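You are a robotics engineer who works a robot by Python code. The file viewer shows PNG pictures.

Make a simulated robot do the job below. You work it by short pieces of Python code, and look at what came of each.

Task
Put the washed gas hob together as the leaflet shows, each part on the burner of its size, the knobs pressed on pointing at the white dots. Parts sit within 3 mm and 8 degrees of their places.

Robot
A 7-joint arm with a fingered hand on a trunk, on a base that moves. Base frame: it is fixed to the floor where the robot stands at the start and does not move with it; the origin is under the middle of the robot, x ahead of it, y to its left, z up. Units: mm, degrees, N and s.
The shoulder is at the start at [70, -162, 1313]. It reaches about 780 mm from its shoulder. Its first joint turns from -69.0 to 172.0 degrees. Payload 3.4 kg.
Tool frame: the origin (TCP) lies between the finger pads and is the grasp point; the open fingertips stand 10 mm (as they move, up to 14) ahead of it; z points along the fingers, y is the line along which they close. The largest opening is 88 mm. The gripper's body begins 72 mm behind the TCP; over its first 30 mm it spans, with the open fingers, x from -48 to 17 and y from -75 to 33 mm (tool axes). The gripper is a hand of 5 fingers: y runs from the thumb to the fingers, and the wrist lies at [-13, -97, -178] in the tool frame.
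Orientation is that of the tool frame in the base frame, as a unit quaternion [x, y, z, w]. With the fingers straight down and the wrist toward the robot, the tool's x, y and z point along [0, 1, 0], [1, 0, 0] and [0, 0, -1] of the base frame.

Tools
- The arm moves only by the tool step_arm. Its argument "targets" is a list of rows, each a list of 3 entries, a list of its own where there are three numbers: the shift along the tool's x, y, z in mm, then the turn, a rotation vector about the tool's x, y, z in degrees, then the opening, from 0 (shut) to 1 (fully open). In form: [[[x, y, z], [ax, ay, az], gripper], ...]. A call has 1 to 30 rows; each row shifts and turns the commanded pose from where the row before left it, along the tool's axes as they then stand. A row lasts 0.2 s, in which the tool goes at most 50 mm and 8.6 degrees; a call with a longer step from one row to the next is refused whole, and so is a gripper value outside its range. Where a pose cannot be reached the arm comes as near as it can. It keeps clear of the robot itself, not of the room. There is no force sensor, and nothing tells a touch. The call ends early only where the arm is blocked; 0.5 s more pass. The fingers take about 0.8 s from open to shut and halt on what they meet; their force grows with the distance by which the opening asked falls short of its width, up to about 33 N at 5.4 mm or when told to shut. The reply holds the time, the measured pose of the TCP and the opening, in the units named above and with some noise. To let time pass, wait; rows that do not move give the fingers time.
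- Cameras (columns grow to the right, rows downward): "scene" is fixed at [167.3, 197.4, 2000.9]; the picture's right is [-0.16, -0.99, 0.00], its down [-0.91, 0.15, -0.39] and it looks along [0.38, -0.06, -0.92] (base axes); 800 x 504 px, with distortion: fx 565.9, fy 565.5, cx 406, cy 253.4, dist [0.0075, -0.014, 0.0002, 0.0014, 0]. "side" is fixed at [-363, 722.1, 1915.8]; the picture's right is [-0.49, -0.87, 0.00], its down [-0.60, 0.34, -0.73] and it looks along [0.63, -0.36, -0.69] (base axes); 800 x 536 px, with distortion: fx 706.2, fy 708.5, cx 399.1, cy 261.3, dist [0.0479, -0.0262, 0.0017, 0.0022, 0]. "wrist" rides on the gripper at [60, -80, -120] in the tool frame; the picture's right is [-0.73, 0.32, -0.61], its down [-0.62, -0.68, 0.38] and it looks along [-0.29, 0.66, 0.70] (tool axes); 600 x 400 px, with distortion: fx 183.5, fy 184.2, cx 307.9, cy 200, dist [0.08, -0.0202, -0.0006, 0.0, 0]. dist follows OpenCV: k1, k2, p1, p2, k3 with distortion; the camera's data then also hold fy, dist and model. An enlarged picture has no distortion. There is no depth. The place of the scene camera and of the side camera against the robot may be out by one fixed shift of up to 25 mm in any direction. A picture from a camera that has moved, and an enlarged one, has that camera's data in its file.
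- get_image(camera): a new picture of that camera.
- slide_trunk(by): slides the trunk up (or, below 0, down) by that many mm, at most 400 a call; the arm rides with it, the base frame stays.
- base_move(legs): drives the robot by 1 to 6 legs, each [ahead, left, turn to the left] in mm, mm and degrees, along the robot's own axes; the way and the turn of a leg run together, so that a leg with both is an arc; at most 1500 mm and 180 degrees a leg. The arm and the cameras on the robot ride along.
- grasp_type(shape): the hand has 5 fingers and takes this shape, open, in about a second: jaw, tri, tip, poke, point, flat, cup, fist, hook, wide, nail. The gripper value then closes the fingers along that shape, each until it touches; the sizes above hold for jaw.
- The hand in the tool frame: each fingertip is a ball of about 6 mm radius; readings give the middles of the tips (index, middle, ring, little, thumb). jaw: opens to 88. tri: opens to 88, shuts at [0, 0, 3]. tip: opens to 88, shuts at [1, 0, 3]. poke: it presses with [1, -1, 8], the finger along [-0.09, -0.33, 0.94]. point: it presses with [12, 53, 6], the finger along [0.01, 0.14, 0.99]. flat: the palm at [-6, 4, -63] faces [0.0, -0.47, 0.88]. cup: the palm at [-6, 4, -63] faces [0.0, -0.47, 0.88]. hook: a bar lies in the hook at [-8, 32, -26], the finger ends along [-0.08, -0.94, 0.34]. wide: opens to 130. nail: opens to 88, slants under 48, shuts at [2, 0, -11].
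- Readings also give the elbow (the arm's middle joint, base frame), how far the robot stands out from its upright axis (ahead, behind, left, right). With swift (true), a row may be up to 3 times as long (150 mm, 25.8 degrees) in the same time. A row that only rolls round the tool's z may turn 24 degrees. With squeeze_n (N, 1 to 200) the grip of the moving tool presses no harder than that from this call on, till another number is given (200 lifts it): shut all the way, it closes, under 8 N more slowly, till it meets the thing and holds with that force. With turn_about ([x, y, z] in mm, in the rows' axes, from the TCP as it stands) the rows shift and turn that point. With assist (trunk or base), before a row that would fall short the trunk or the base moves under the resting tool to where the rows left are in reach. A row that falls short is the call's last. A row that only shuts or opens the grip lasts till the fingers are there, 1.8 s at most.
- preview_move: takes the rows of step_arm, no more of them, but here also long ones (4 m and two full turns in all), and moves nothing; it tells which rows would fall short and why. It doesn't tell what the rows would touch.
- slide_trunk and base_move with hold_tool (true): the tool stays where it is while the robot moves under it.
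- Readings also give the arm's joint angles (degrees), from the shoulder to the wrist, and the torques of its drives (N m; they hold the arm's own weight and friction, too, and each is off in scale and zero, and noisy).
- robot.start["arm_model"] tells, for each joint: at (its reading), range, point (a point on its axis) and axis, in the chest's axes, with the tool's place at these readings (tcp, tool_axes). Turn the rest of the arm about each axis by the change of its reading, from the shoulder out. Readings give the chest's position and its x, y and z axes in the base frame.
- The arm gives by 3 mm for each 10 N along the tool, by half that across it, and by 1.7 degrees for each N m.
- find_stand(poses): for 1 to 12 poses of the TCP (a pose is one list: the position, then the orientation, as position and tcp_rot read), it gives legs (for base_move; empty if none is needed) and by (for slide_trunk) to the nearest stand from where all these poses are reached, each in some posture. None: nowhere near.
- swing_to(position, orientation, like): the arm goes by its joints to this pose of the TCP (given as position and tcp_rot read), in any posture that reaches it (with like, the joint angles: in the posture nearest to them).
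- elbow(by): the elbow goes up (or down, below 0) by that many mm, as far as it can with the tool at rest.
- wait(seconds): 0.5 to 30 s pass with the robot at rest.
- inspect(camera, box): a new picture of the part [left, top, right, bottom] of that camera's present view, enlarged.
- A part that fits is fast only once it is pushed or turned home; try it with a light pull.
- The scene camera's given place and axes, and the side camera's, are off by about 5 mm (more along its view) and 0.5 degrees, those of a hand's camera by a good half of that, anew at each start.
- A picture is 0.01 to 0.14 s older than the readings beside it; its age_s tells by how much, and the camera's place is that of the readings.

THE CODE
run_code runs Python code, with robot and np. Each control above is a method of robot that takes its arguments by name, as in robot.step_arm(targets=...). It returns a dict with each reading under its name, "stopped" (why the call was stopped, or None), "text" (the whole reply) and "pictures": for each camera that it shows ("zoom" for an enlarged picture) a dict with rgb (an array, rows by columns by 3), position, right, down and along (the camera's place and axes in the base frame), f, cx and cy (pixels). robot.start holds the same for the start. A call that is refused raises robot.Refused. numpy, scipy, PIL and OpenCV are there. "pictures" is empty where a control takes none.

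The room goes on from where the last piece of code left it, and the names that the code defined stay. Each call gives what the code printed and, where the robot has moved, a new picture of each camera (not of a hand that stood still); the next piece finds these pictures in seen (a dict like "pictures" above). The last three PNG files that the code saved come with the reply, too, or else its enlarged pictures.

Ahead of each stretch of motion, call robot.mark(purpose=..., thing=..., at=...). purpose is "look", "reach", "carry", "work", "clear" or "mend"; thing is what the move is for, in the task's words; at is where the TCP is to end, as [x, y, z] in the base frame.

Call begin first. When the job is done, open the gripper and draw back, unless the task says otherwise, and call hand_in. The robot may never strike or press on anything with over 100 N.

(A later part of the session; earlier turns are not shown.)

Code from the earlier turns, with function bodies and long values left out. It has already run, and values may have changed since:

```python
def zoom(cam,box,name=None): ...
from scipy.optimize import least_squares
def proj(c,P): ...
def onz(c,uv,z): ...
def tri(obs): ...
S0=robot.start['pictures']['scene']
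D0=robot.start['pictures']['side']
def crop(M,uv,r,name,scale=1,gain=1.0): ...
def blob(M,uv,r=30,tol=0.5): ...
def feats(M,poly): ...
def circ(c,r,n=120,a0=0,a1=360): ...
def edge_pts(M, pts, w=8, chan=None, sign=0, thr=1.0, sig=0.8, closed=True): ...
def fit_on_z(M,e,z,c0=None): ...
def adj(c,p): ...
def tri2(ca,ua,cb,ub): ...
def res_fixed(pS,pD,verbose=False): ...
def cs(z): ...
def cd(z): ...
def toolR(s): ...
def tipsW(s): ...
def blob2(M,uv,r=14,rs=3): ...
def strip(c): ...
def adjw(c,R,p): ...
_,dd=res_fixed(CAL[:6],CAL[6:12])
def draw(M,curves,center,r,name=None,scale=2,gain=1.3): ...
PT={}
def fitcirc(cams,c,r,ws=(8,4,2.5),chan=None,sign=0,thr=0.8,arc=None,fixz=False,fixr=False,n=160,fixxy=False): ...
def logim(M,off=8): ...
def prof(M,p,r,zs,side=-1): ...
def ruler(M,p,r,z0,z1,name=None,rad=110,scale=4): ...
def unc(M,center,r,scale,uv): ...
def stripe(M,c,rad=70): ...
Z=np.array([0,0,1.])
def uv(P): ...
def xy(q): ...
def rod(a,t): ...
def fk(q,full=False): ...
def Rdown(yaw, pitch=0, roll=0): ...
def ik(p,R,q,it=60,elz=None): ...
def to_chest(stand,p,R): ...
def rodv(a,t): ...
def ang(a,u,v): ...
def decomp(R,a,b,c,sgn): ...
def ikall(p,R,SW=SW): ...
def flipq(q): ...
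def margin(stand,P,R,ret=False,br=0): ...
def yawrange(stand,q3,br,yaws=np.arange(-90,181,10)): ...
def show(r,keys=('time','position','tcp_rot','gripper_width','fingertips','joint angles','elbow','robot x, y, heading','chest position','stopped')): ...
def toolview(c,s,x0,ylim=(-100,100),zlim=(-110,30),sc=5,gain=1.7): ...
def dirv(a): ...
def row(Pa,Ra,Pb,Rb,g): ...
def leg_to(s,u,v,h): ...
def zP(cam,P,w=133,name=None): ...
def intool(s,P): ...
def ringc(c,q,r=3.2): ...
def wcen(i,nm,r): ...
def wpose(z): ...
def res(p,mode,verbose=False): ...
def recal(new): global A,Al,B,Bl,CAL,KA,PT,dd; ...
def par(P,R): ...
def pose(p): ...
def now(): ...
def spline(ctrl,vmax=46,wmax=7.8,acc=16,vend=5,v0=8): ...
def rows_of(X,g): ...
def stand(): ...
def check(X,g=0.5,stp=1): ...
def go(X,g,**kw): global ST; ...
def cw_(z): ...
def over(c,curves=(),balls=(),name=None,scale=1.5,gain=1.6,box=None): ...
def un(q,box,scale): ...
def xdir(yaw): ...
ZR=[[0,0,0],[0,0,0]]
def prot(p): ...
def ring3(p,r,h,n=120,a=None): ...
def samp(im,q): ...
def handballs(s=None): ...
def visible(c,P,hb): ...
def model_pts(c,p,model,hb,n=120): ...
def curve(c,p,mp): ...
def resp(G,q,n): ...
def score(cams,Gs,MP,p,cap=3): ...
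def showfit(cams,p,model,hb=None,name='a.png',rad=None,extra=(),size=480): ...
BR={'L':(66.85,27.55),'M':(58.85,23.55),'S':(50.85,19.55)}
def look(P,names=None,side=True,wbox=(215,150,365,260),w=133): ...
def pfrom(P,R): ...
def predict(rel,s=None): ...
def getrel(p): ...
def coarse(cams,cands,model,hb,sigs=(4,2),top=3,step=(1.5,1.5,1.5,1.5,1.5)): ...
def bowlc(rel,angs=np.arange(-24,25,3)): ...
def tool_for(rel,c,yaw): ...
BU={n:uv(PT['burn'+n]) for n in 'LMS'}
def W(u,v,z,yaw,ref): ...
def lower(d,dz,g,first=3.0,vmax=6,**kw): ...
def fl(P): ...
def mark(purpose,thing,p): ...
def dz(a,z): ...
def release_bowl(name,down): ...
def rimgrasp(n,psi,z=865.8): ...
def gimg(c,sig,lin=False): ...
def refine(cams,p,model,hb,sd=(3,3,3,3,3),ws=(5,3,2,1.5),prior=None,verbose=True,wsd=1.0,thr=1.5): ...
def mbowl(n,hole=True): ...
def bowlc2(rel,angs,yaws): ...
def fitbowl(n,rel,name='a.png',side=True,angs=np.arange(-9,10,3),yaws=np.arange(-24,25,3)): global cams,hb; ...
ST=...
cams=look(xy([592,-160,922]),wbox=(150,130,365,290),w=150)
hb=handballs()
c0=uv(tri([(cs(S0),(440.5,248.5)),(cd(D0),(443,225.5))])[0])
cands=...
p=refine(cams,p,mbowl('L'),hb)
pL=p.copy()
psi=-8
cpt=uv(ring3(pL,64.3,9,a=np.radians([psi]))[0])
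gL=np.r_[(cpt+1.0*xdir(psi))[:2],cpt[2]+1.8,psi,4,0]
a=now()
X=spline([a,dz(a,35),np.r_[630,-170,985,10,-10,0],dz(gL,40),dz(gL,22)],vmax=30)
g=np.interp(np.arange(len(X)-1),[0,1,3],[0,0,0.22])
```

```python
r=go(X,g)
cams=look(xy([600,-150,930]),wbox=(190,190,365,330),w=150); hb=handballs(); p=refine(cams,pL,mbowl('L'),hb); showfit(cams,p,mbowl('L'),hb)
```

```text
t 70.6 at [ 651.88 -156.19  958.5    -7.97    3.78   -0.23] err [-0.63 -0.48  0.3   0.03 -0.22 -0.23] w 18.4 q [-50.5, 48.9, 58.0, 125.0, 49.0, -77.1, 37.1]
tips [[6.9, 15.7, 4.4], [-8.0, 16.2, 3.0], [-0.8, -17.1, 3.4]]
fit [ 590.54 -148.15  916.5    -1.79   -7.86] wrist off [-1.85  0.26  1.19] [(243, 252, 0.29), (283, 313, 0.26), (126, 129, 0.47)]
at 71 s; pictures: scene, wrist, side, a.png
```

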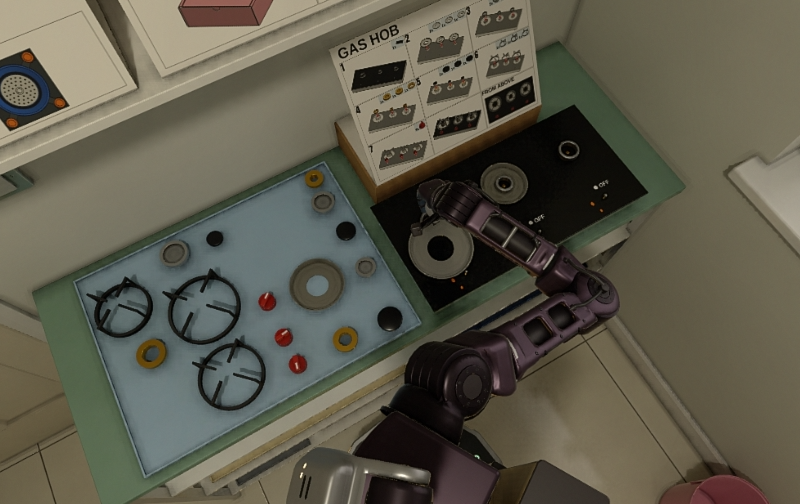

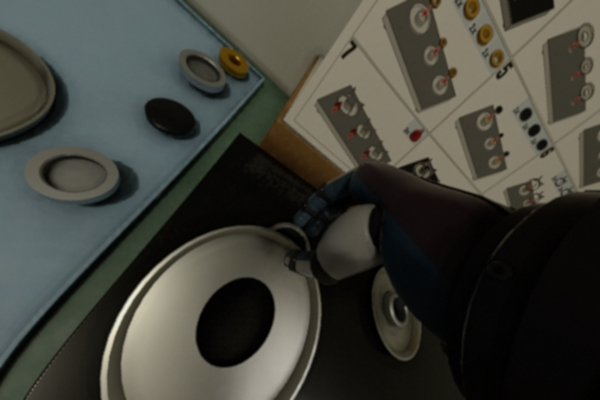

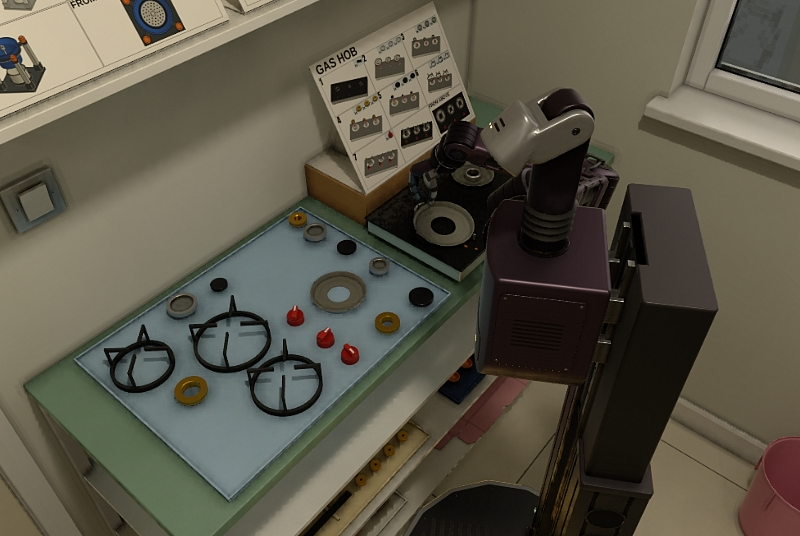

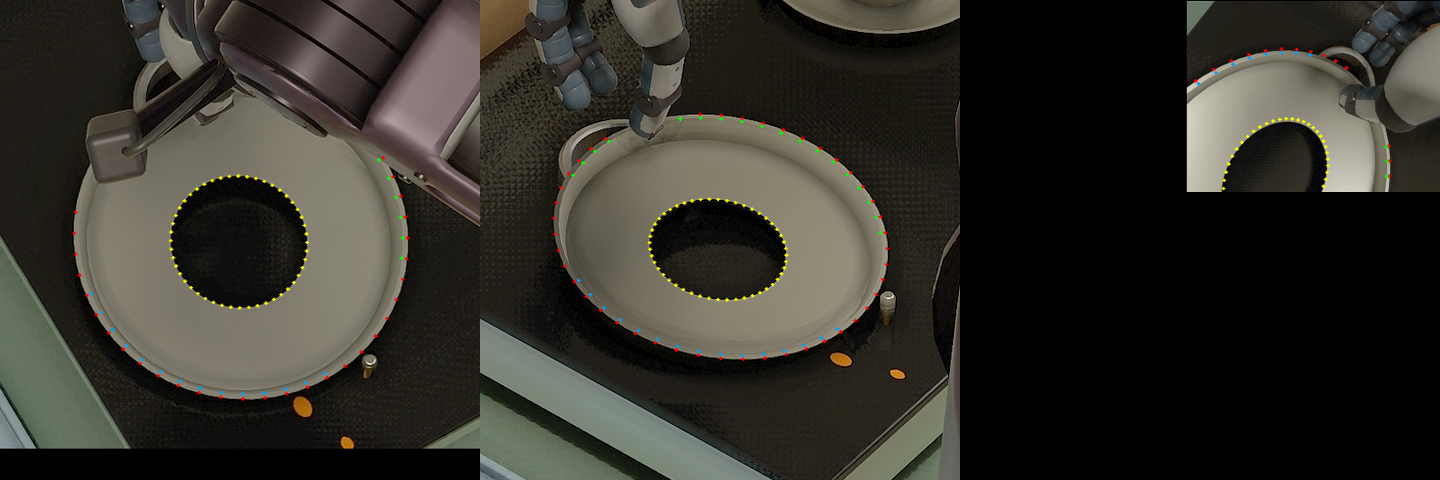

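```python
a=now(); b=dz(gL,-1); X=spline([a,np.r_[b[:2],a[2]-8,b[3:]],b],vmax=10,acc=6,vend=3,v0=5); check(X)
r=go(rows_of(X,0.2)+[ZR+[0.2],ZR+[0.0]],None,squeeze_n=12); print(b,r['joint torques'])
cams=look(xy([600,-150,930]),wbox=(130,190,365,380),w=150); hb=handballs(); p=refine(cams,pL,mbowl('L'),hb,ws=(10,6,3,2)); showfit(cams,p,mbowl('L'),hb); rel=getrel(p); print(rel[0],rel[1][:,2])
```

```text
rows 4 margins [19, 19, 20, 20, 20]
every row is in reach
t 73.0 at [ 651.86 -154.26  936.7    -7.96    4.15    0.05] err  w 0.0 q [-50.6, 48.5, 53.8, 123.0, 46.8, -73.2, 37.7]
tips [[9.0, 3.8, 4.0], [-6.8, 5.0, 3.0], [-0.1, -6.2, 1.8]]
[ 652.52 -155.71  935.2    -8.      4.      0.  ] [-1.39, 6.16, 3.82, 1.4, -0.35, 0.41, 0.03]
fit [ 589.19 -148.98  916.6    -4.22   -7.11] wrist off [-0.29 -0.41  1.28] [(228, 236, 0.21), (245, 298, 0.19), (77, 215, 0.79)]
[ -3.46 -61.18  24.59] [ 0.06 -0.2  -0.98]
at 73 s; pictures: scene, wrist, side, a.png
```

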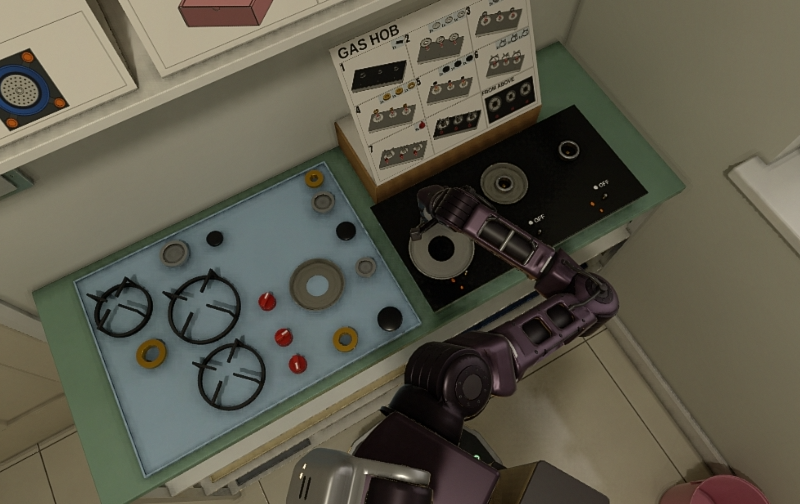

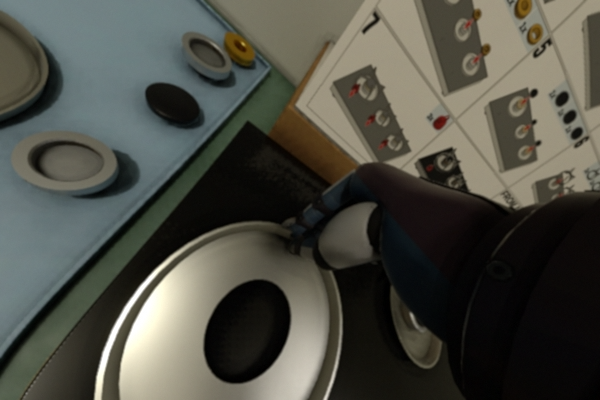

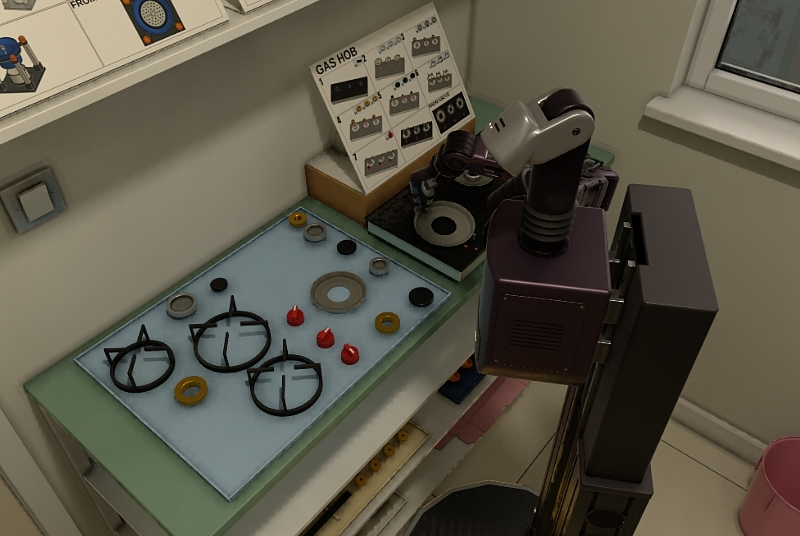

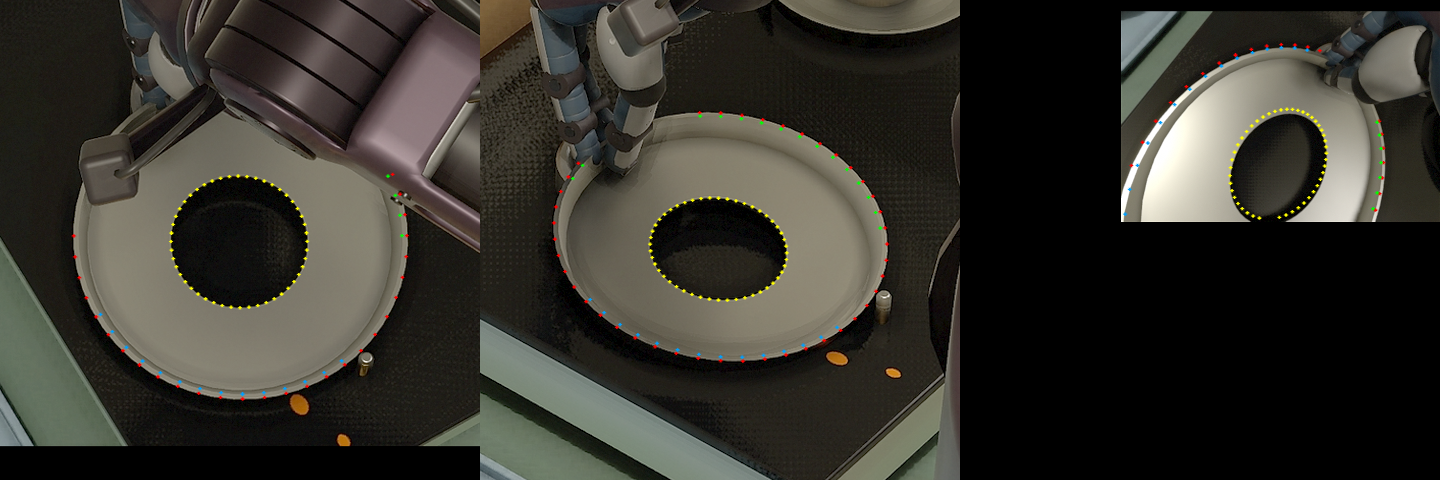

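```python
a=now(); b=np.r_[709.5,-171.4,952.5,-8,-2,0]; mark('mend','large drip bowl',[716,-171,921])
X=spline([a,a+np.r_[4,-1,14,0,-4,0],np.r_[680,-164,953,-8,-2,0],b],vmax=12,acc=5,v0=4,vend=3); check(X,0)
r=go(X,0,squeeze_n=12)
cams=look(xy([650,-166,930]),wbox=(130,190,365,380),w=150); hb=handballs()
p=coarse(cams,bowlc2(rel,np.arange(-6,7,3),np.arange(-12,13,3)),mbowl('L'),hb,sigs=(6,3,2)); p=refine(cams,p,mbowl('L'),hb); showfit(cams,p,mbowl('L'),hb); print(BU['L'])
```

```text
rows 7 margins [20, 20, 21, 23, 25, 26, 26, 26]
every row is in reach
t 74.9 at [ 709.59 -171.51  950.1    -8.04   -1.84   -0.29] err [ 0.09 -0.11 -2.4  -0.04  0.16 -0.29] w 0.0 q [-45.2, 54.0, 51.5, 113.7, 45.3, -67.5, 35.6]
tips [[9.0, 3.8, 4.0], [-6.8, 5.0, 3.0], [-0.6, -6.4, 3.0]]
fit [ 650.48 -167.13  923.74   -4.51  -14.01] wrist off [-1.04  0.15  0.77] [(216, 225, 0.3), (272, 299, 0.27), (207, 210, 0.3)]
[ 651.93 -166.29  907.61]
at 75 s; pictures: scene, wrist, side, a.png
```

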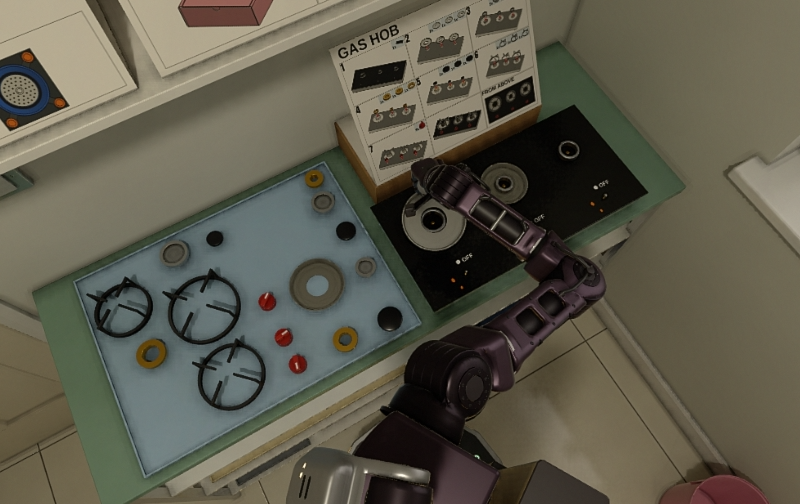

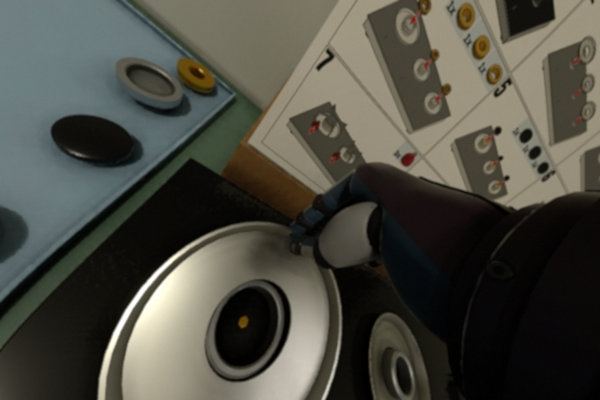

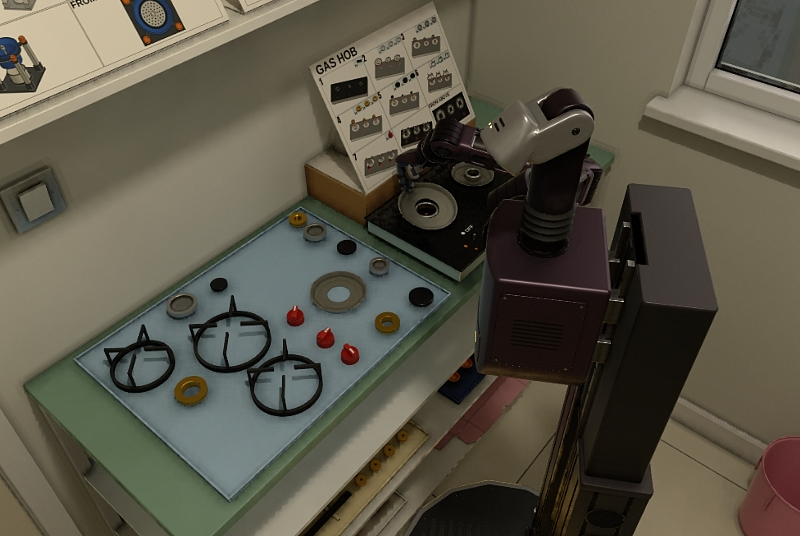

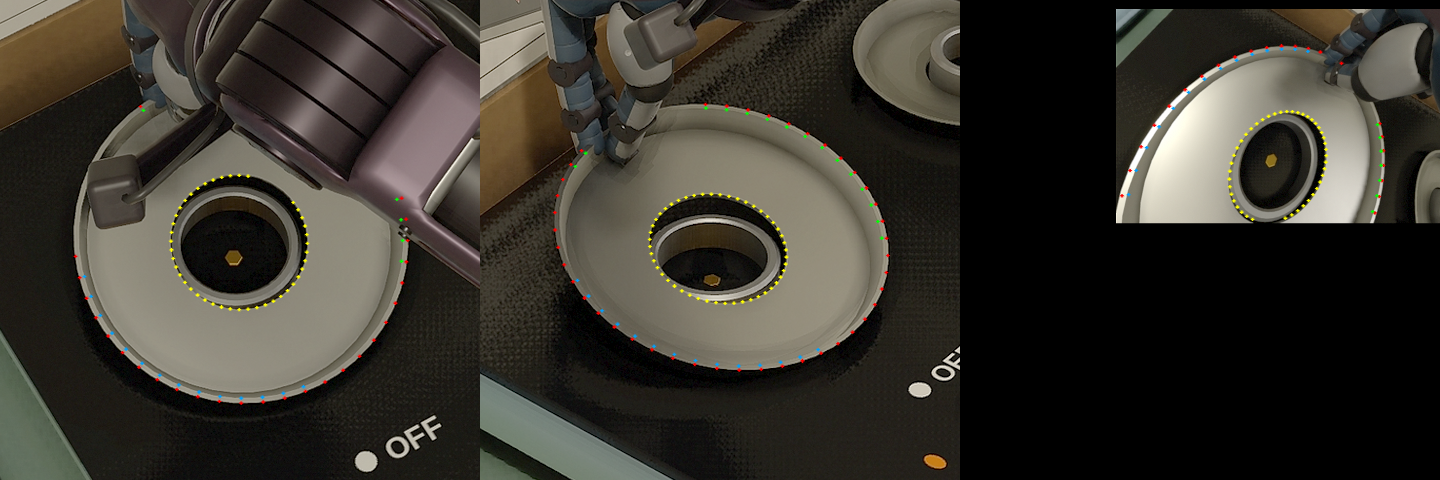

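```python
def hinge_path(p,rb,shift,tend,n,ori=0.5):
    ring=ring3(p,rb,0,360); piv=ring[ring[:,2].argmin()]; nz=prot(p)[:,2]; ax=np.cross(nz,Z); t=np.arcsin(np.linalg.norm(ax)); ax/=np.linalg.norm(ax)
    P0,R0_=np.array(ST['position']),toolR(ST); X=[now()]
    sh=xy([*shift,0]); X.append(par(P0+sh,R0_))
    for s in np.linspace(0,1,n+1)[1:]:
        an=(t-np.radians(tend))*s; X.append(par(piv+rod(ax,an)@(P0-piv)+sh,rod(ax,an*ori)@R0_))
    return np.array(X)
X=hinge_path(p,62,[1.2,0.9],0.8,6); print(X); check(X,0)
r=go(X,0,squeeze_n=12); print(r['joint torques'])
cams=look(xy([652,-166,915]),wbox=(130,190,365,380),w=150); hb=handballs()
p=coarse(cams,[np.r_[BU['L'][:2],908+abs(t)*1.05,t*0.3,t] for t in np.arange(-12,1,1.5)],mbowl('L',False),hb,sigs=(4,2)); p=refine(cams,p,mbowl('L',False),hb); showfit(cams,p,mbowl('L',False),hb); print(BU['L'])
```

```text
[[ 709.59 -171.51  950.1    -8.04   -1.84   -0.29]
 [ 710.79 -170.61  950.1    -8.04   -1.84   -0.29]
 [ 712.32 -171.11  945.31   -8.05   -0.7    -0.09]
 [ 713.66 -171.54  940.45   -8.05    0.44    0.11]
 [ 714.82 -171.91  935.55   -8.04    1.58    0.31]
 [ 715.78 -172.22  930.59   -8.04    2.73    0.51]
 [ 716.56 -172.47  925.6    -8.03    3.87    0.7 ]
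 [ 717.14 -172.66  920.58   -8.01    5.01    0.9 ]]
rows 7 margins [25, 25, 24, 23, 21, 20, 19, 17]
every row is in reach
t 76.7 at [ 717.11 -171.68  920.9    -8.      4.67    1.25] err [-0.03  0.99  0.32  0.01 -0.34  0.35] w 0.0 q [-42.6, 57.8, 45.5, 105.3, 50.9, -66.2, 33.9]
tips [[9.0, 3.8, 4.0], [-6.8, 5.0, 3.0], [-0.6, -6.4, 3.0]]
[1.98, 9.45, 5.56, 1.2, -0.46, 0.9, 0.03]
fit [ 652.84 -166.28  908.59   -0.48   -0.66] wrist off [-1.51 -0.45  1.74] [(116, 176, 0.35), (160, 229, 0.29), (129, 142, 0.3)]
[ 651.93 -166.29  907.61]
at 77 s; pictures: scene, wrist, side, a.png
```

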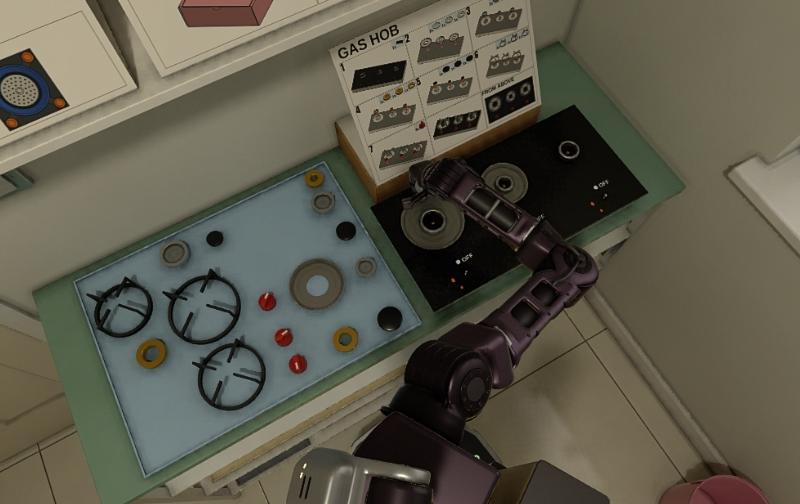

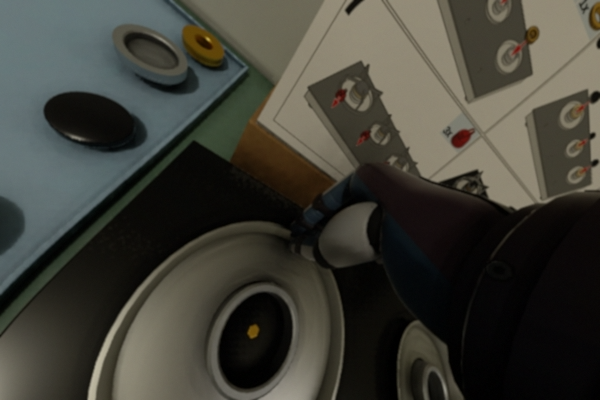

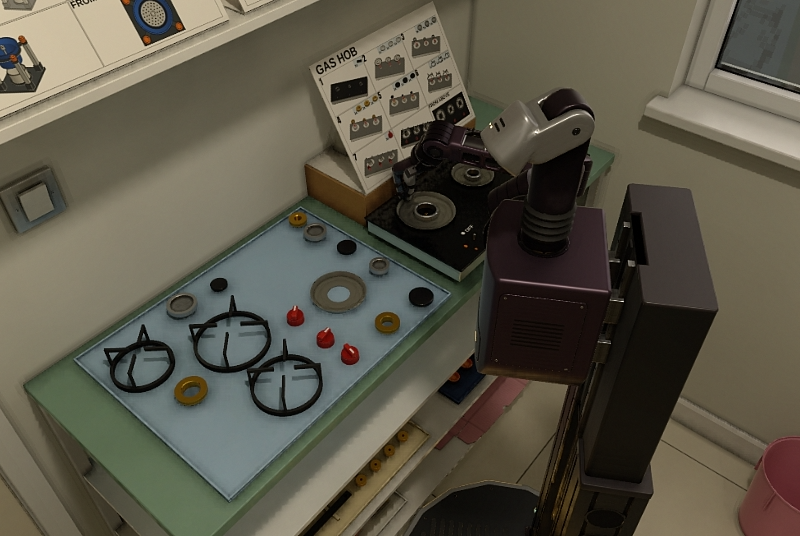

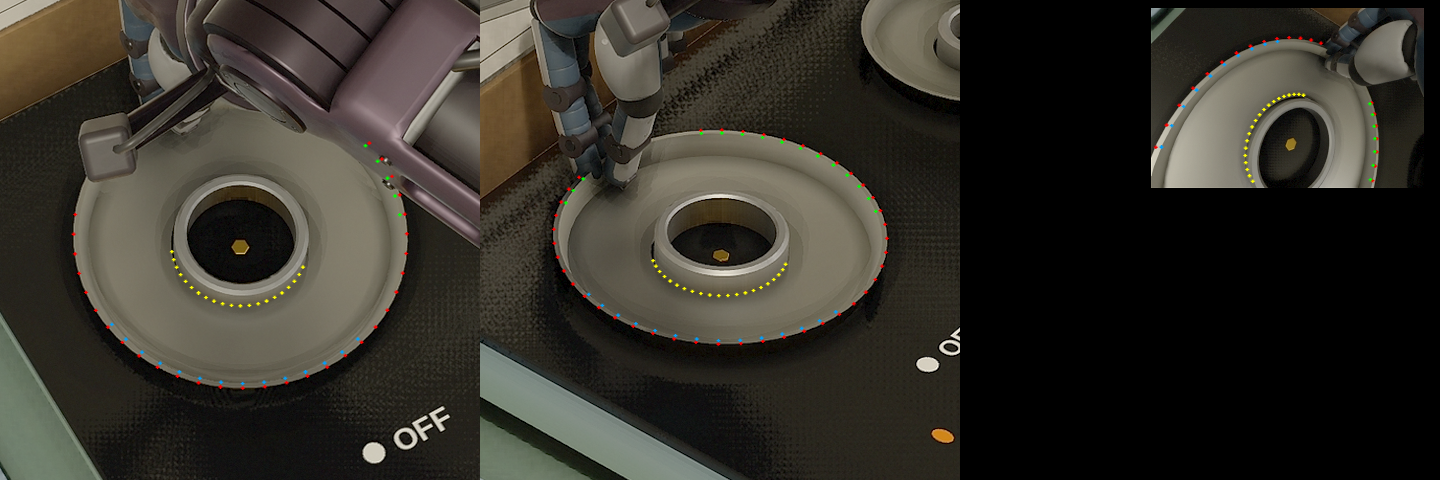

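```python
a=now(); mark('clear','large drip bowl',dz(a,25))
X=np.array([a,dz(a,-0.5),dz(a,0.5),dz(a,4),dz(a,14)+np.r_[0,0,0,0,-2,0],dz(a,26)+np.r_[-2,0,0,0,-5,0]])
r=go(X,[0.18,0.18,0.2,0.2,0.2],squeeze_n=26)
a=now(); b=rimgrasp('M',50,865.8)
X=spline([a,W(a[0]-8,a[1]+15,980,0,b),W(660,-30,975,35,b),dz(b,85),dz(b,40),b],vend=3); check(X,0.2); print(b)
```

```text
t 78.9 at [ 714.97 -172.26  946.8    -8.05    0.04    1.15] err [-0.14 -0.58 -0.1  -0.05  0.37 -0.11] w 17.9 q [-44.7, 55.5, 51.0, 110.6, 48.5, -67.0, 34.6]
tips [[7.5, 15.4, 3.4], [-7.1, 14.8, 3.2], [-0.3, -16.6, 1.7]]
rows 13 margins [25, 26, 28, 24, 21, 18, 16, 14, 12, 11, 13, 16, 18, 19]
every row is in reach
[631.95  65.57 865.8   50.    -8.     0.  ]
at 79 s; pictures: scene, wrist, side
```

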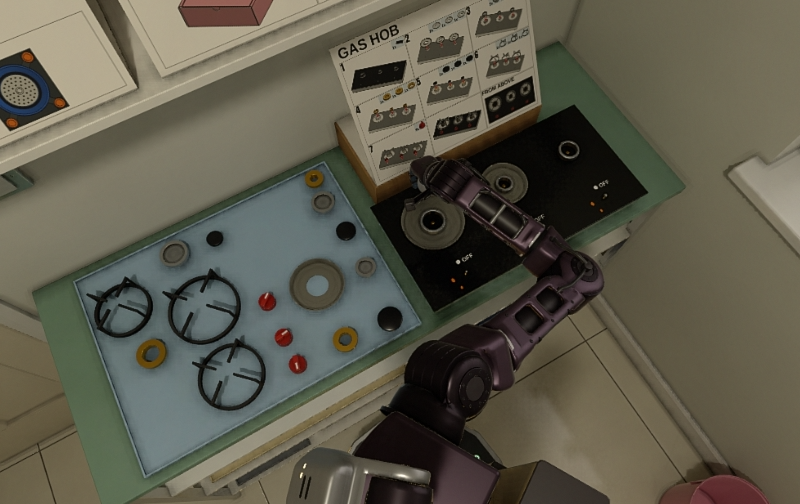

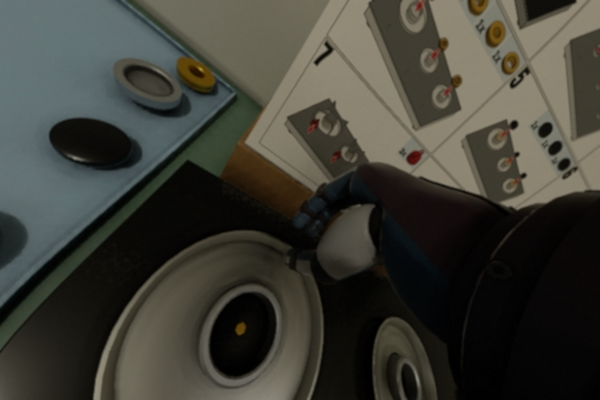

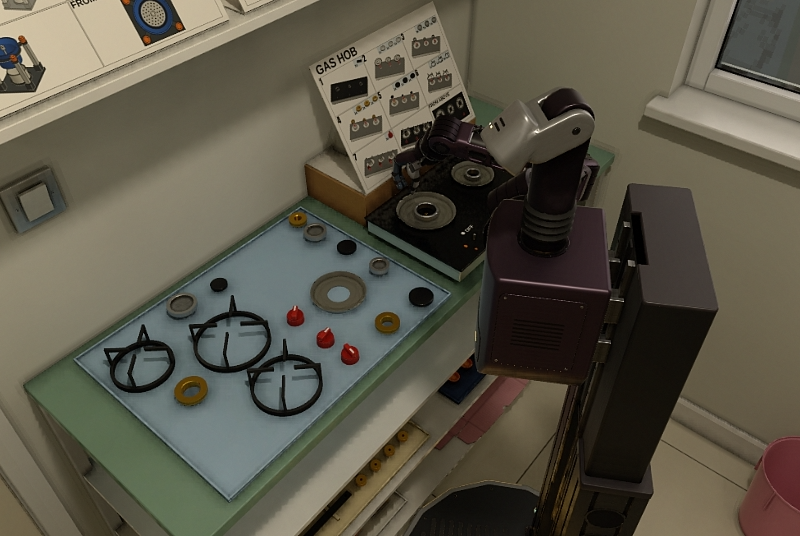

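```python
mark('reach','medium drip bowl',b)
r=go(rows_of(X,0.2)+[ZR+[0.2],ZR+[0.0]],None,squeeze_n=26); print(b,r['joint torques'],uv(r['elbow']))
cams=look(PT['bowlM'][:3],wbox=(200,130,365,260)); hb=handballs()
p=refine(cams,np.r_[uv(PT['bowlM'])[:2],855,0,0],mbowl('M'),hb); showfit(cams,p,mbowl('M'),hb); rel0=getrel(p); print(rel0[0])
```

```text
t 83.3 at [633.18  66.81 868.    50.    -8.69  -0.5 ] err  w 0.0 q [-32.1, 56.5, 9.6, 124.5, 46.5, -40.6, 6.8]
tips [[7.0, 2.4, 3.0], [-7.8, 2.6, 2.1], [-0.9, -8.1, 1.8]]
[631.95  65.57 865.8   50.    -8.     0.  ] [-0.14, 6.37, 2.2, 1.59, -0.16, -0.39, -0.06] [ 392.01 -230.78 1064.3 ]
fit [667.49 106.89 854.82   0.09  -0.18] wrist off [-1.49  0.39  0.93] [(197, 254, 0.28), (256, 289, 0.28), (157, 183, 0.28)]
[-0.34 50.16 21.01]
at 83 s; pictures: scene, wrist, side, a.png
```

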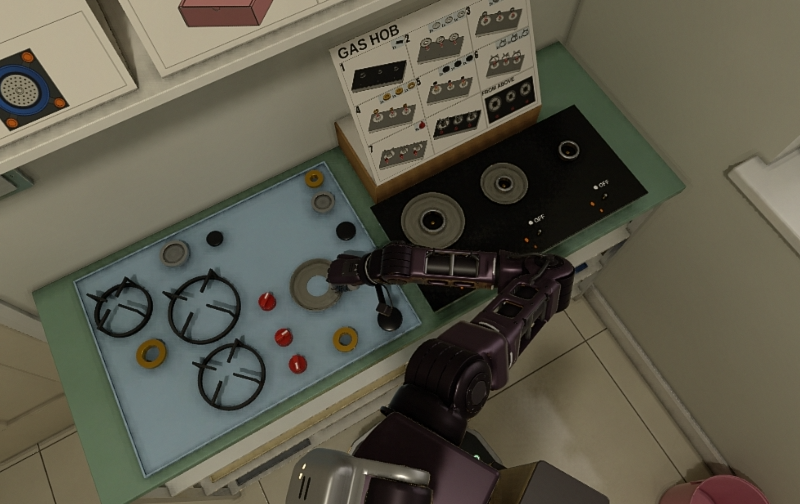

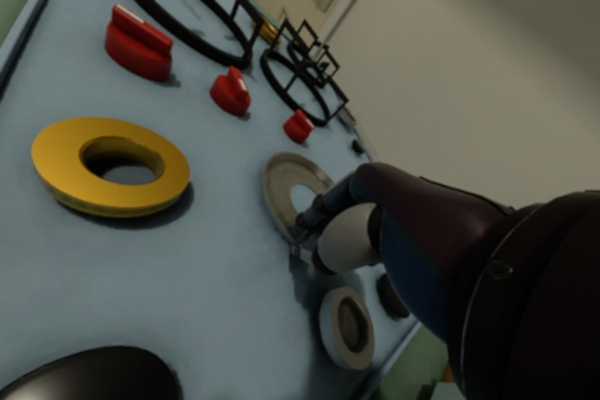

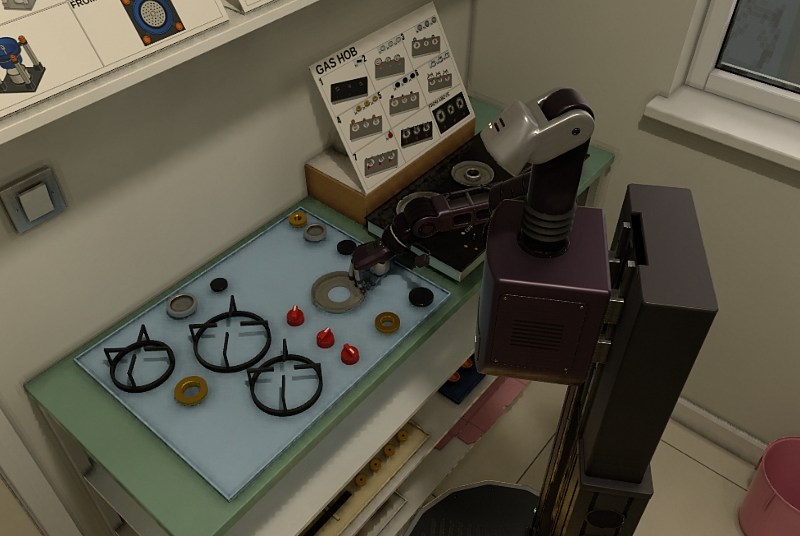

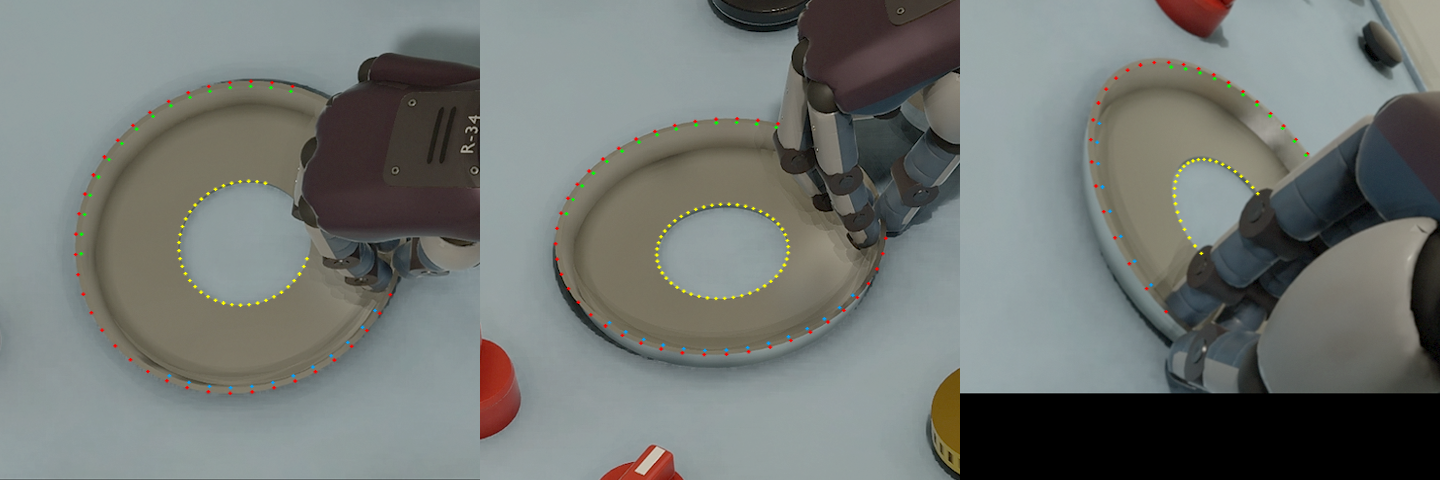

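```python
a=now(); psi=-12; b=np.r_[(BU['M']-50*dirv(psi))[:2],987,psi,-12,0]; mark('carry','medium drip bowl',dz(b,-66))
X=spline([a,dz(a,45),W(a[0]+15,a[1]-5,1000,55,b),W(665,-130,1010,40,b),W(630,-400,1005,0,b),b],acc=11,v0=5); check(X,0); print(X[:,:4])
```

```text
rows 19 margins [20, 18, 16, 13, 13, 15, 18, 22, 18, 15, 14, 13, 12, 13, 13, 14, 16, 18, 19, 21]
every row is in reach
[[ 633.18   66.81  868.     50.  ]
 [ 633.31   66.76  878.17   50.04]
 [ 634.29   66.05  898.86   50.33]
 [ 637.43   61.97  929.67   51.04]
 [ 643.96   45.15  966.78   51.59]
 [ 650.81    8.65  991.26   50.1 ]
 [ 654.66  -35.03 1001.2    46.75]
 [ 655.95  -79.87 1005.18   42.42]
 [ 655.33 -124.88 1006.67   37.43]
 [ 653.18 -169.88 1007.1    31.95]
 [ 649.79 -214.8  1007.01   26.11]
 [ 645.37 -259.63 1006.4    20.09]
 [ 639.99 -304.34 1005.15   14.  ]
 [ 633.67 -348.9  1003.15    7.95]
 [ 626.49 -392.57 1000.31    2.11]
 [ 619.47 -429.9   997.02   -2.75]
 [ 613.17 -459.81  993.69   -6.52]
 [ 607.95 -482.38  990.69   -9.26]
 [ 604.14 -497.72  988.36  -11.06]
 [ 602.01 -505.93  987.    -12.  ]]
at 83 s; pictures: scene, wrist, side
```

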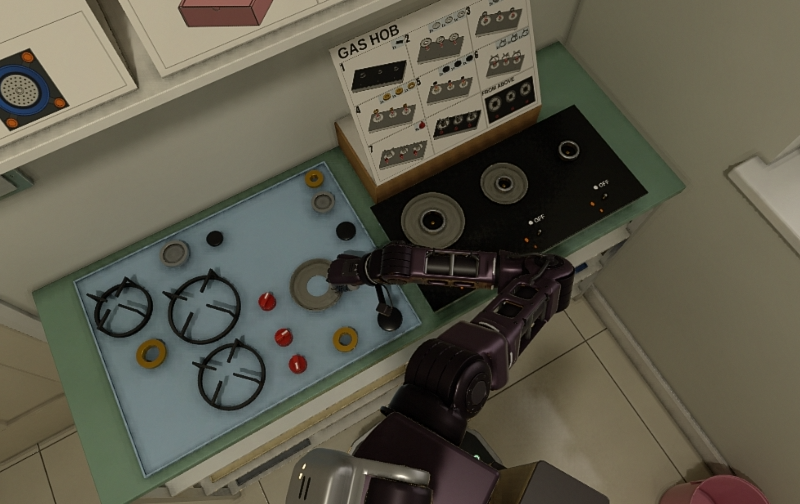

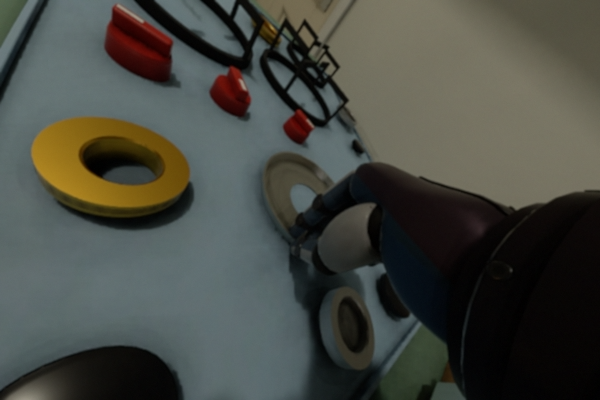

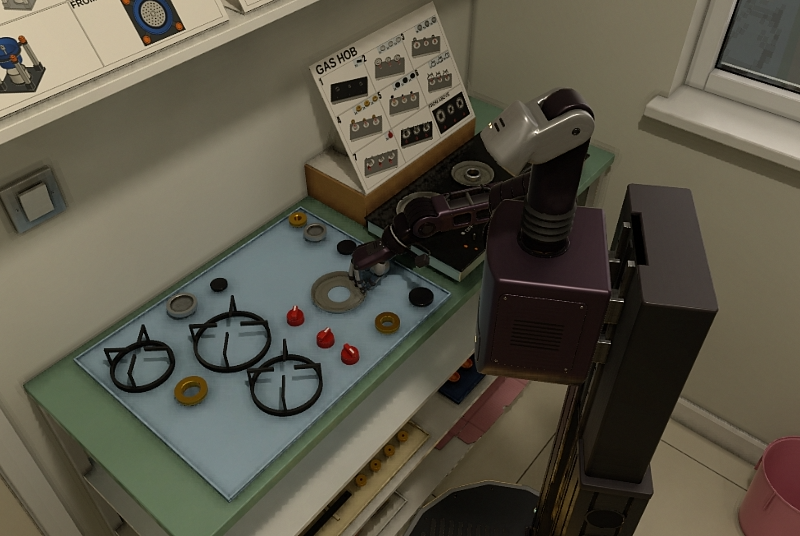

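```python
r=go(X,0,squeeze_n=26)
M_=rod([1,0,0],np.radians(24)); relg=(M_@(rel0[0]-[0,0,3])+[0,0,3],M_@rel0[1])
p=fitbowl('M',relg,side=False,angs=np.arange(-12,16,3),yaws=np.arange(-15,16,3)); rel=getrel(p); print(rel[0],rel[1][:,2],BU['M'])
```

```text
t 87.7 at [ 604.21 -508.6   988.    -11.72  -11.29   -0.31] err [ 2.2  -2.67  1.    0.28  0.71 -0.31] w 0.0 q [-52.5, 52.9, 95.2, 47.0, 82.8, -63.4, -47.9]
tips [[6.3, 3.0, 3.9], [-8.2, 3.1, 1.8], [1.6, -6.0, 0.9]]
fit [ 647.7  -518.77  957.33    5.8    23.06] wrist off [-0.77 -3.07  0.75] [(167, 214, 0.32), (131, 168, 0.34)]
[-0.91 37.78 38.83] [-0.02  0.57 -0.82] [ 650.92 -516.33  907.7 ]
at 88 s; pictures: scene, wrist, side, a.png
```

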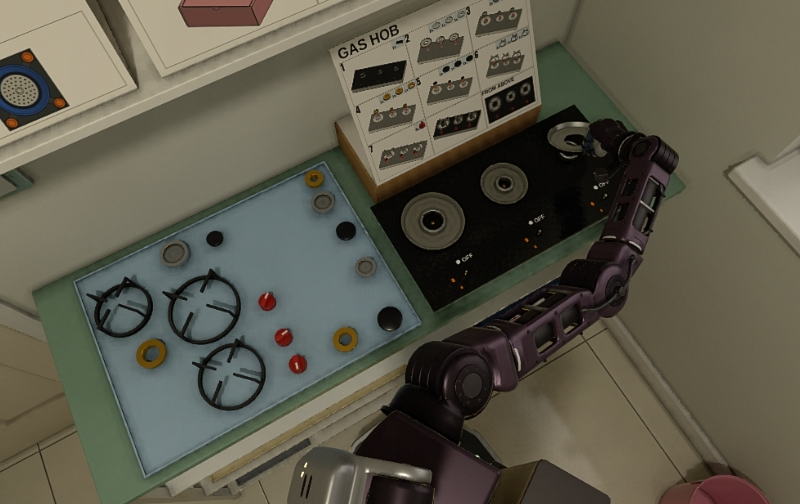

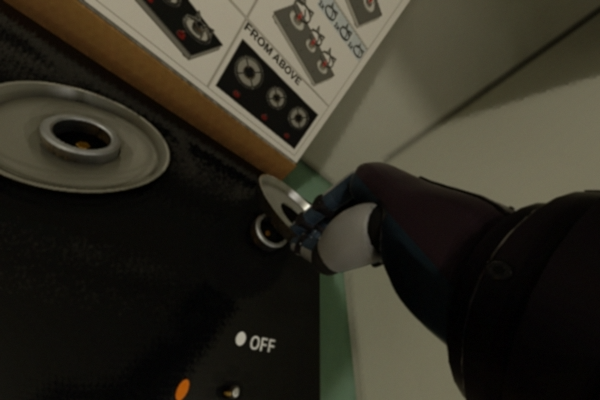

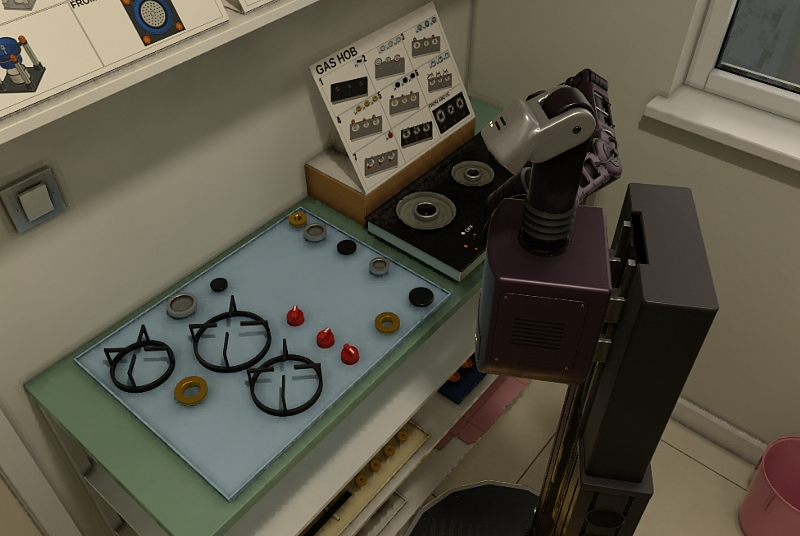

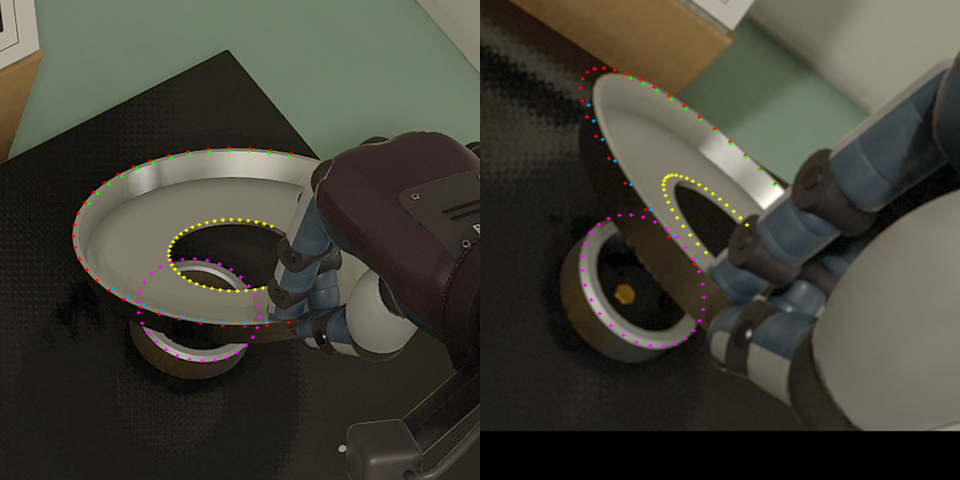

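```python
def shiftcam(c,off): c=dict(c); c['position']=c['position']-xy(off); return c
def wrist_reg(feats,verbose=True):
    # feats: list of (P, name); blobs on the hob seen by the wrist camera
    obs=[]; w0=cw_(robot.get_image(camera='wrist')['pictures']['wrist'])
    for P in feats:
        q=proj(w0,P)[0]
        if not(20<q[0]<580 and 15<q[1]<385): continue
        l=int(np.clip(q[0]-50,0,500)); t=int(np.clip(q[1]-33,0,333)); c=cw_(zoom('wrist',[l,t,l+100,t+66])); q=proj(c,P)[0]
        b=blob2(c,q,r=90,rs=12); obs.append((c,P,b))
    def rr(o): return np.concatenate([(proj(shiftcam(c,o),P)[0]-b)/1.5 for c,P,b in obs]+[o/1.5])
    f=least_squares(rr,np.zeros(3),loss='soft_l1')
    if verbose: print('wrist reg',f.x,rr(f.x)[:-3]*1.5)
    return f.x
off=wrist_reg([dd['dR'],dd['oR1'],PT['burnM']+[0,0,1.1]])
cams2=[cams[0],shiftcam(cams[1],off)]
p=coarse(cams2,[p+np.r_[t*(uv(cams[0]['position'])-p[:3])/1300,0,0] for t in np.arange(-8,9,2)],mbowl('M'),hb)
p=refine(cams2,p,mbowl('M'),hb,wsd=0.05); showfit(cams2,p,mbowl('M'),hb,extra=[circ(PT['burnM']+[0,0,13.5],23,30)]); rel=getrel(p); print(rel[0],rel[1][:,2])
```

```text
wrist reg [-0.63  0.24  0.4 ] [ 0.19 -0.14 -0.3   0.19]
fit [ 647.04 -517.71  959.16    5.6    23.59] wrist off [ 0. -0.  0.] [(178, 219, 0.13), (93, 178, 0.53)]
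[-0.01 37.29 36.85] [-0.02  0.58 -0.81]
at 88 s; pictures: a.png
```

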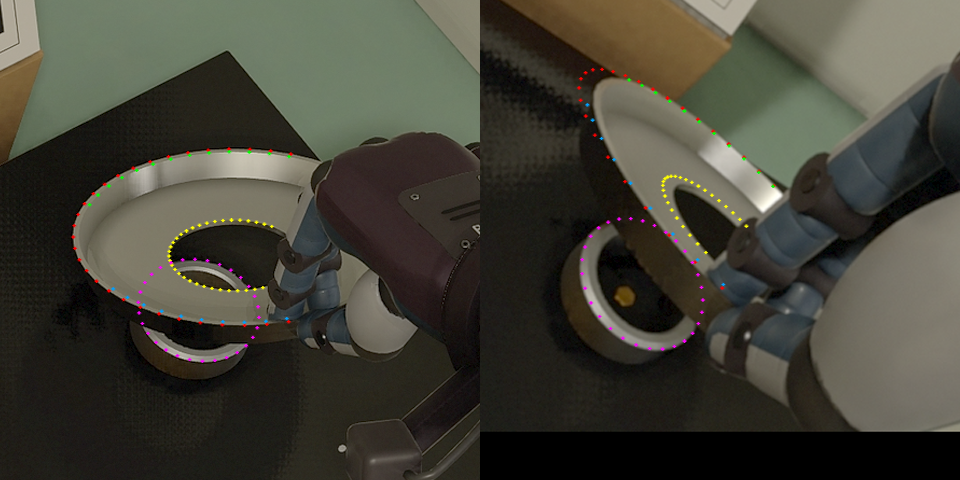

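```python
dray=(uv(cams[0]['position'])-p[:3]); dray/=np.linalg.norm(dray)
Gs=[gimg(c,1.5) for c in cams2]
for t in np.arange(-10,11,2):
    q=p+np.r_[t*dray,0,0]; mp=[model_pts(c,q,mbowl('M'),hb,96) for c in cams2]
    print(t,[round(score([c],[G],[m],q,6)/sum(len(x[2]) for x in m),2) for c,G,m in zip(cams2,Gs,mp)])
cands=[p+np.r_[t*dray,0,0]+np.r_[0,dv,0,tx,ty] for t in (-6,-3,0,3) for dv in (-6,-3,0) for tx in (-2,0,2) for ty in (-2,0,2)]
pw=coarse(cams2[1:],cands,mbowl('M'),hb,sigs=(4,2),top=5); pw=refine(cams2[1:],pw,mbowl('M'),hb,wsd=0.05); showfit(cams2,pw,mbowl('M'),hb,size=640)
```

```text
-10 [np.float64(5.34), np.float64(2.2)]
-8 [np.float64(5.33), np.float64(2.46)]
-6 [np.float64(5.31), np.float64(2.66)]
-4 [np.float64(5.34), np.float64(3.25)]
-2 [np.float64(5.38), np.float64(4.06)]
0 [np.float64(5.44), np.float64(3.88)]
2 [np.float64(5.5), np.float64(3.48)]
4 [np.float64(5.56), np.float64(2.72)]
6 [np.float64(5.63), np.float64(2.06)]
8 [np.float64(5.69), np.float64(1.9)]
10 [np.float64(5.75), np.float64(1.82)]
fit [ 647.74 -522.27  957.1     6.28   22.33] wrist off [-0. -0.  0.] [(143, 169, 0.3)]
at 88 s; pictures: a.png
```

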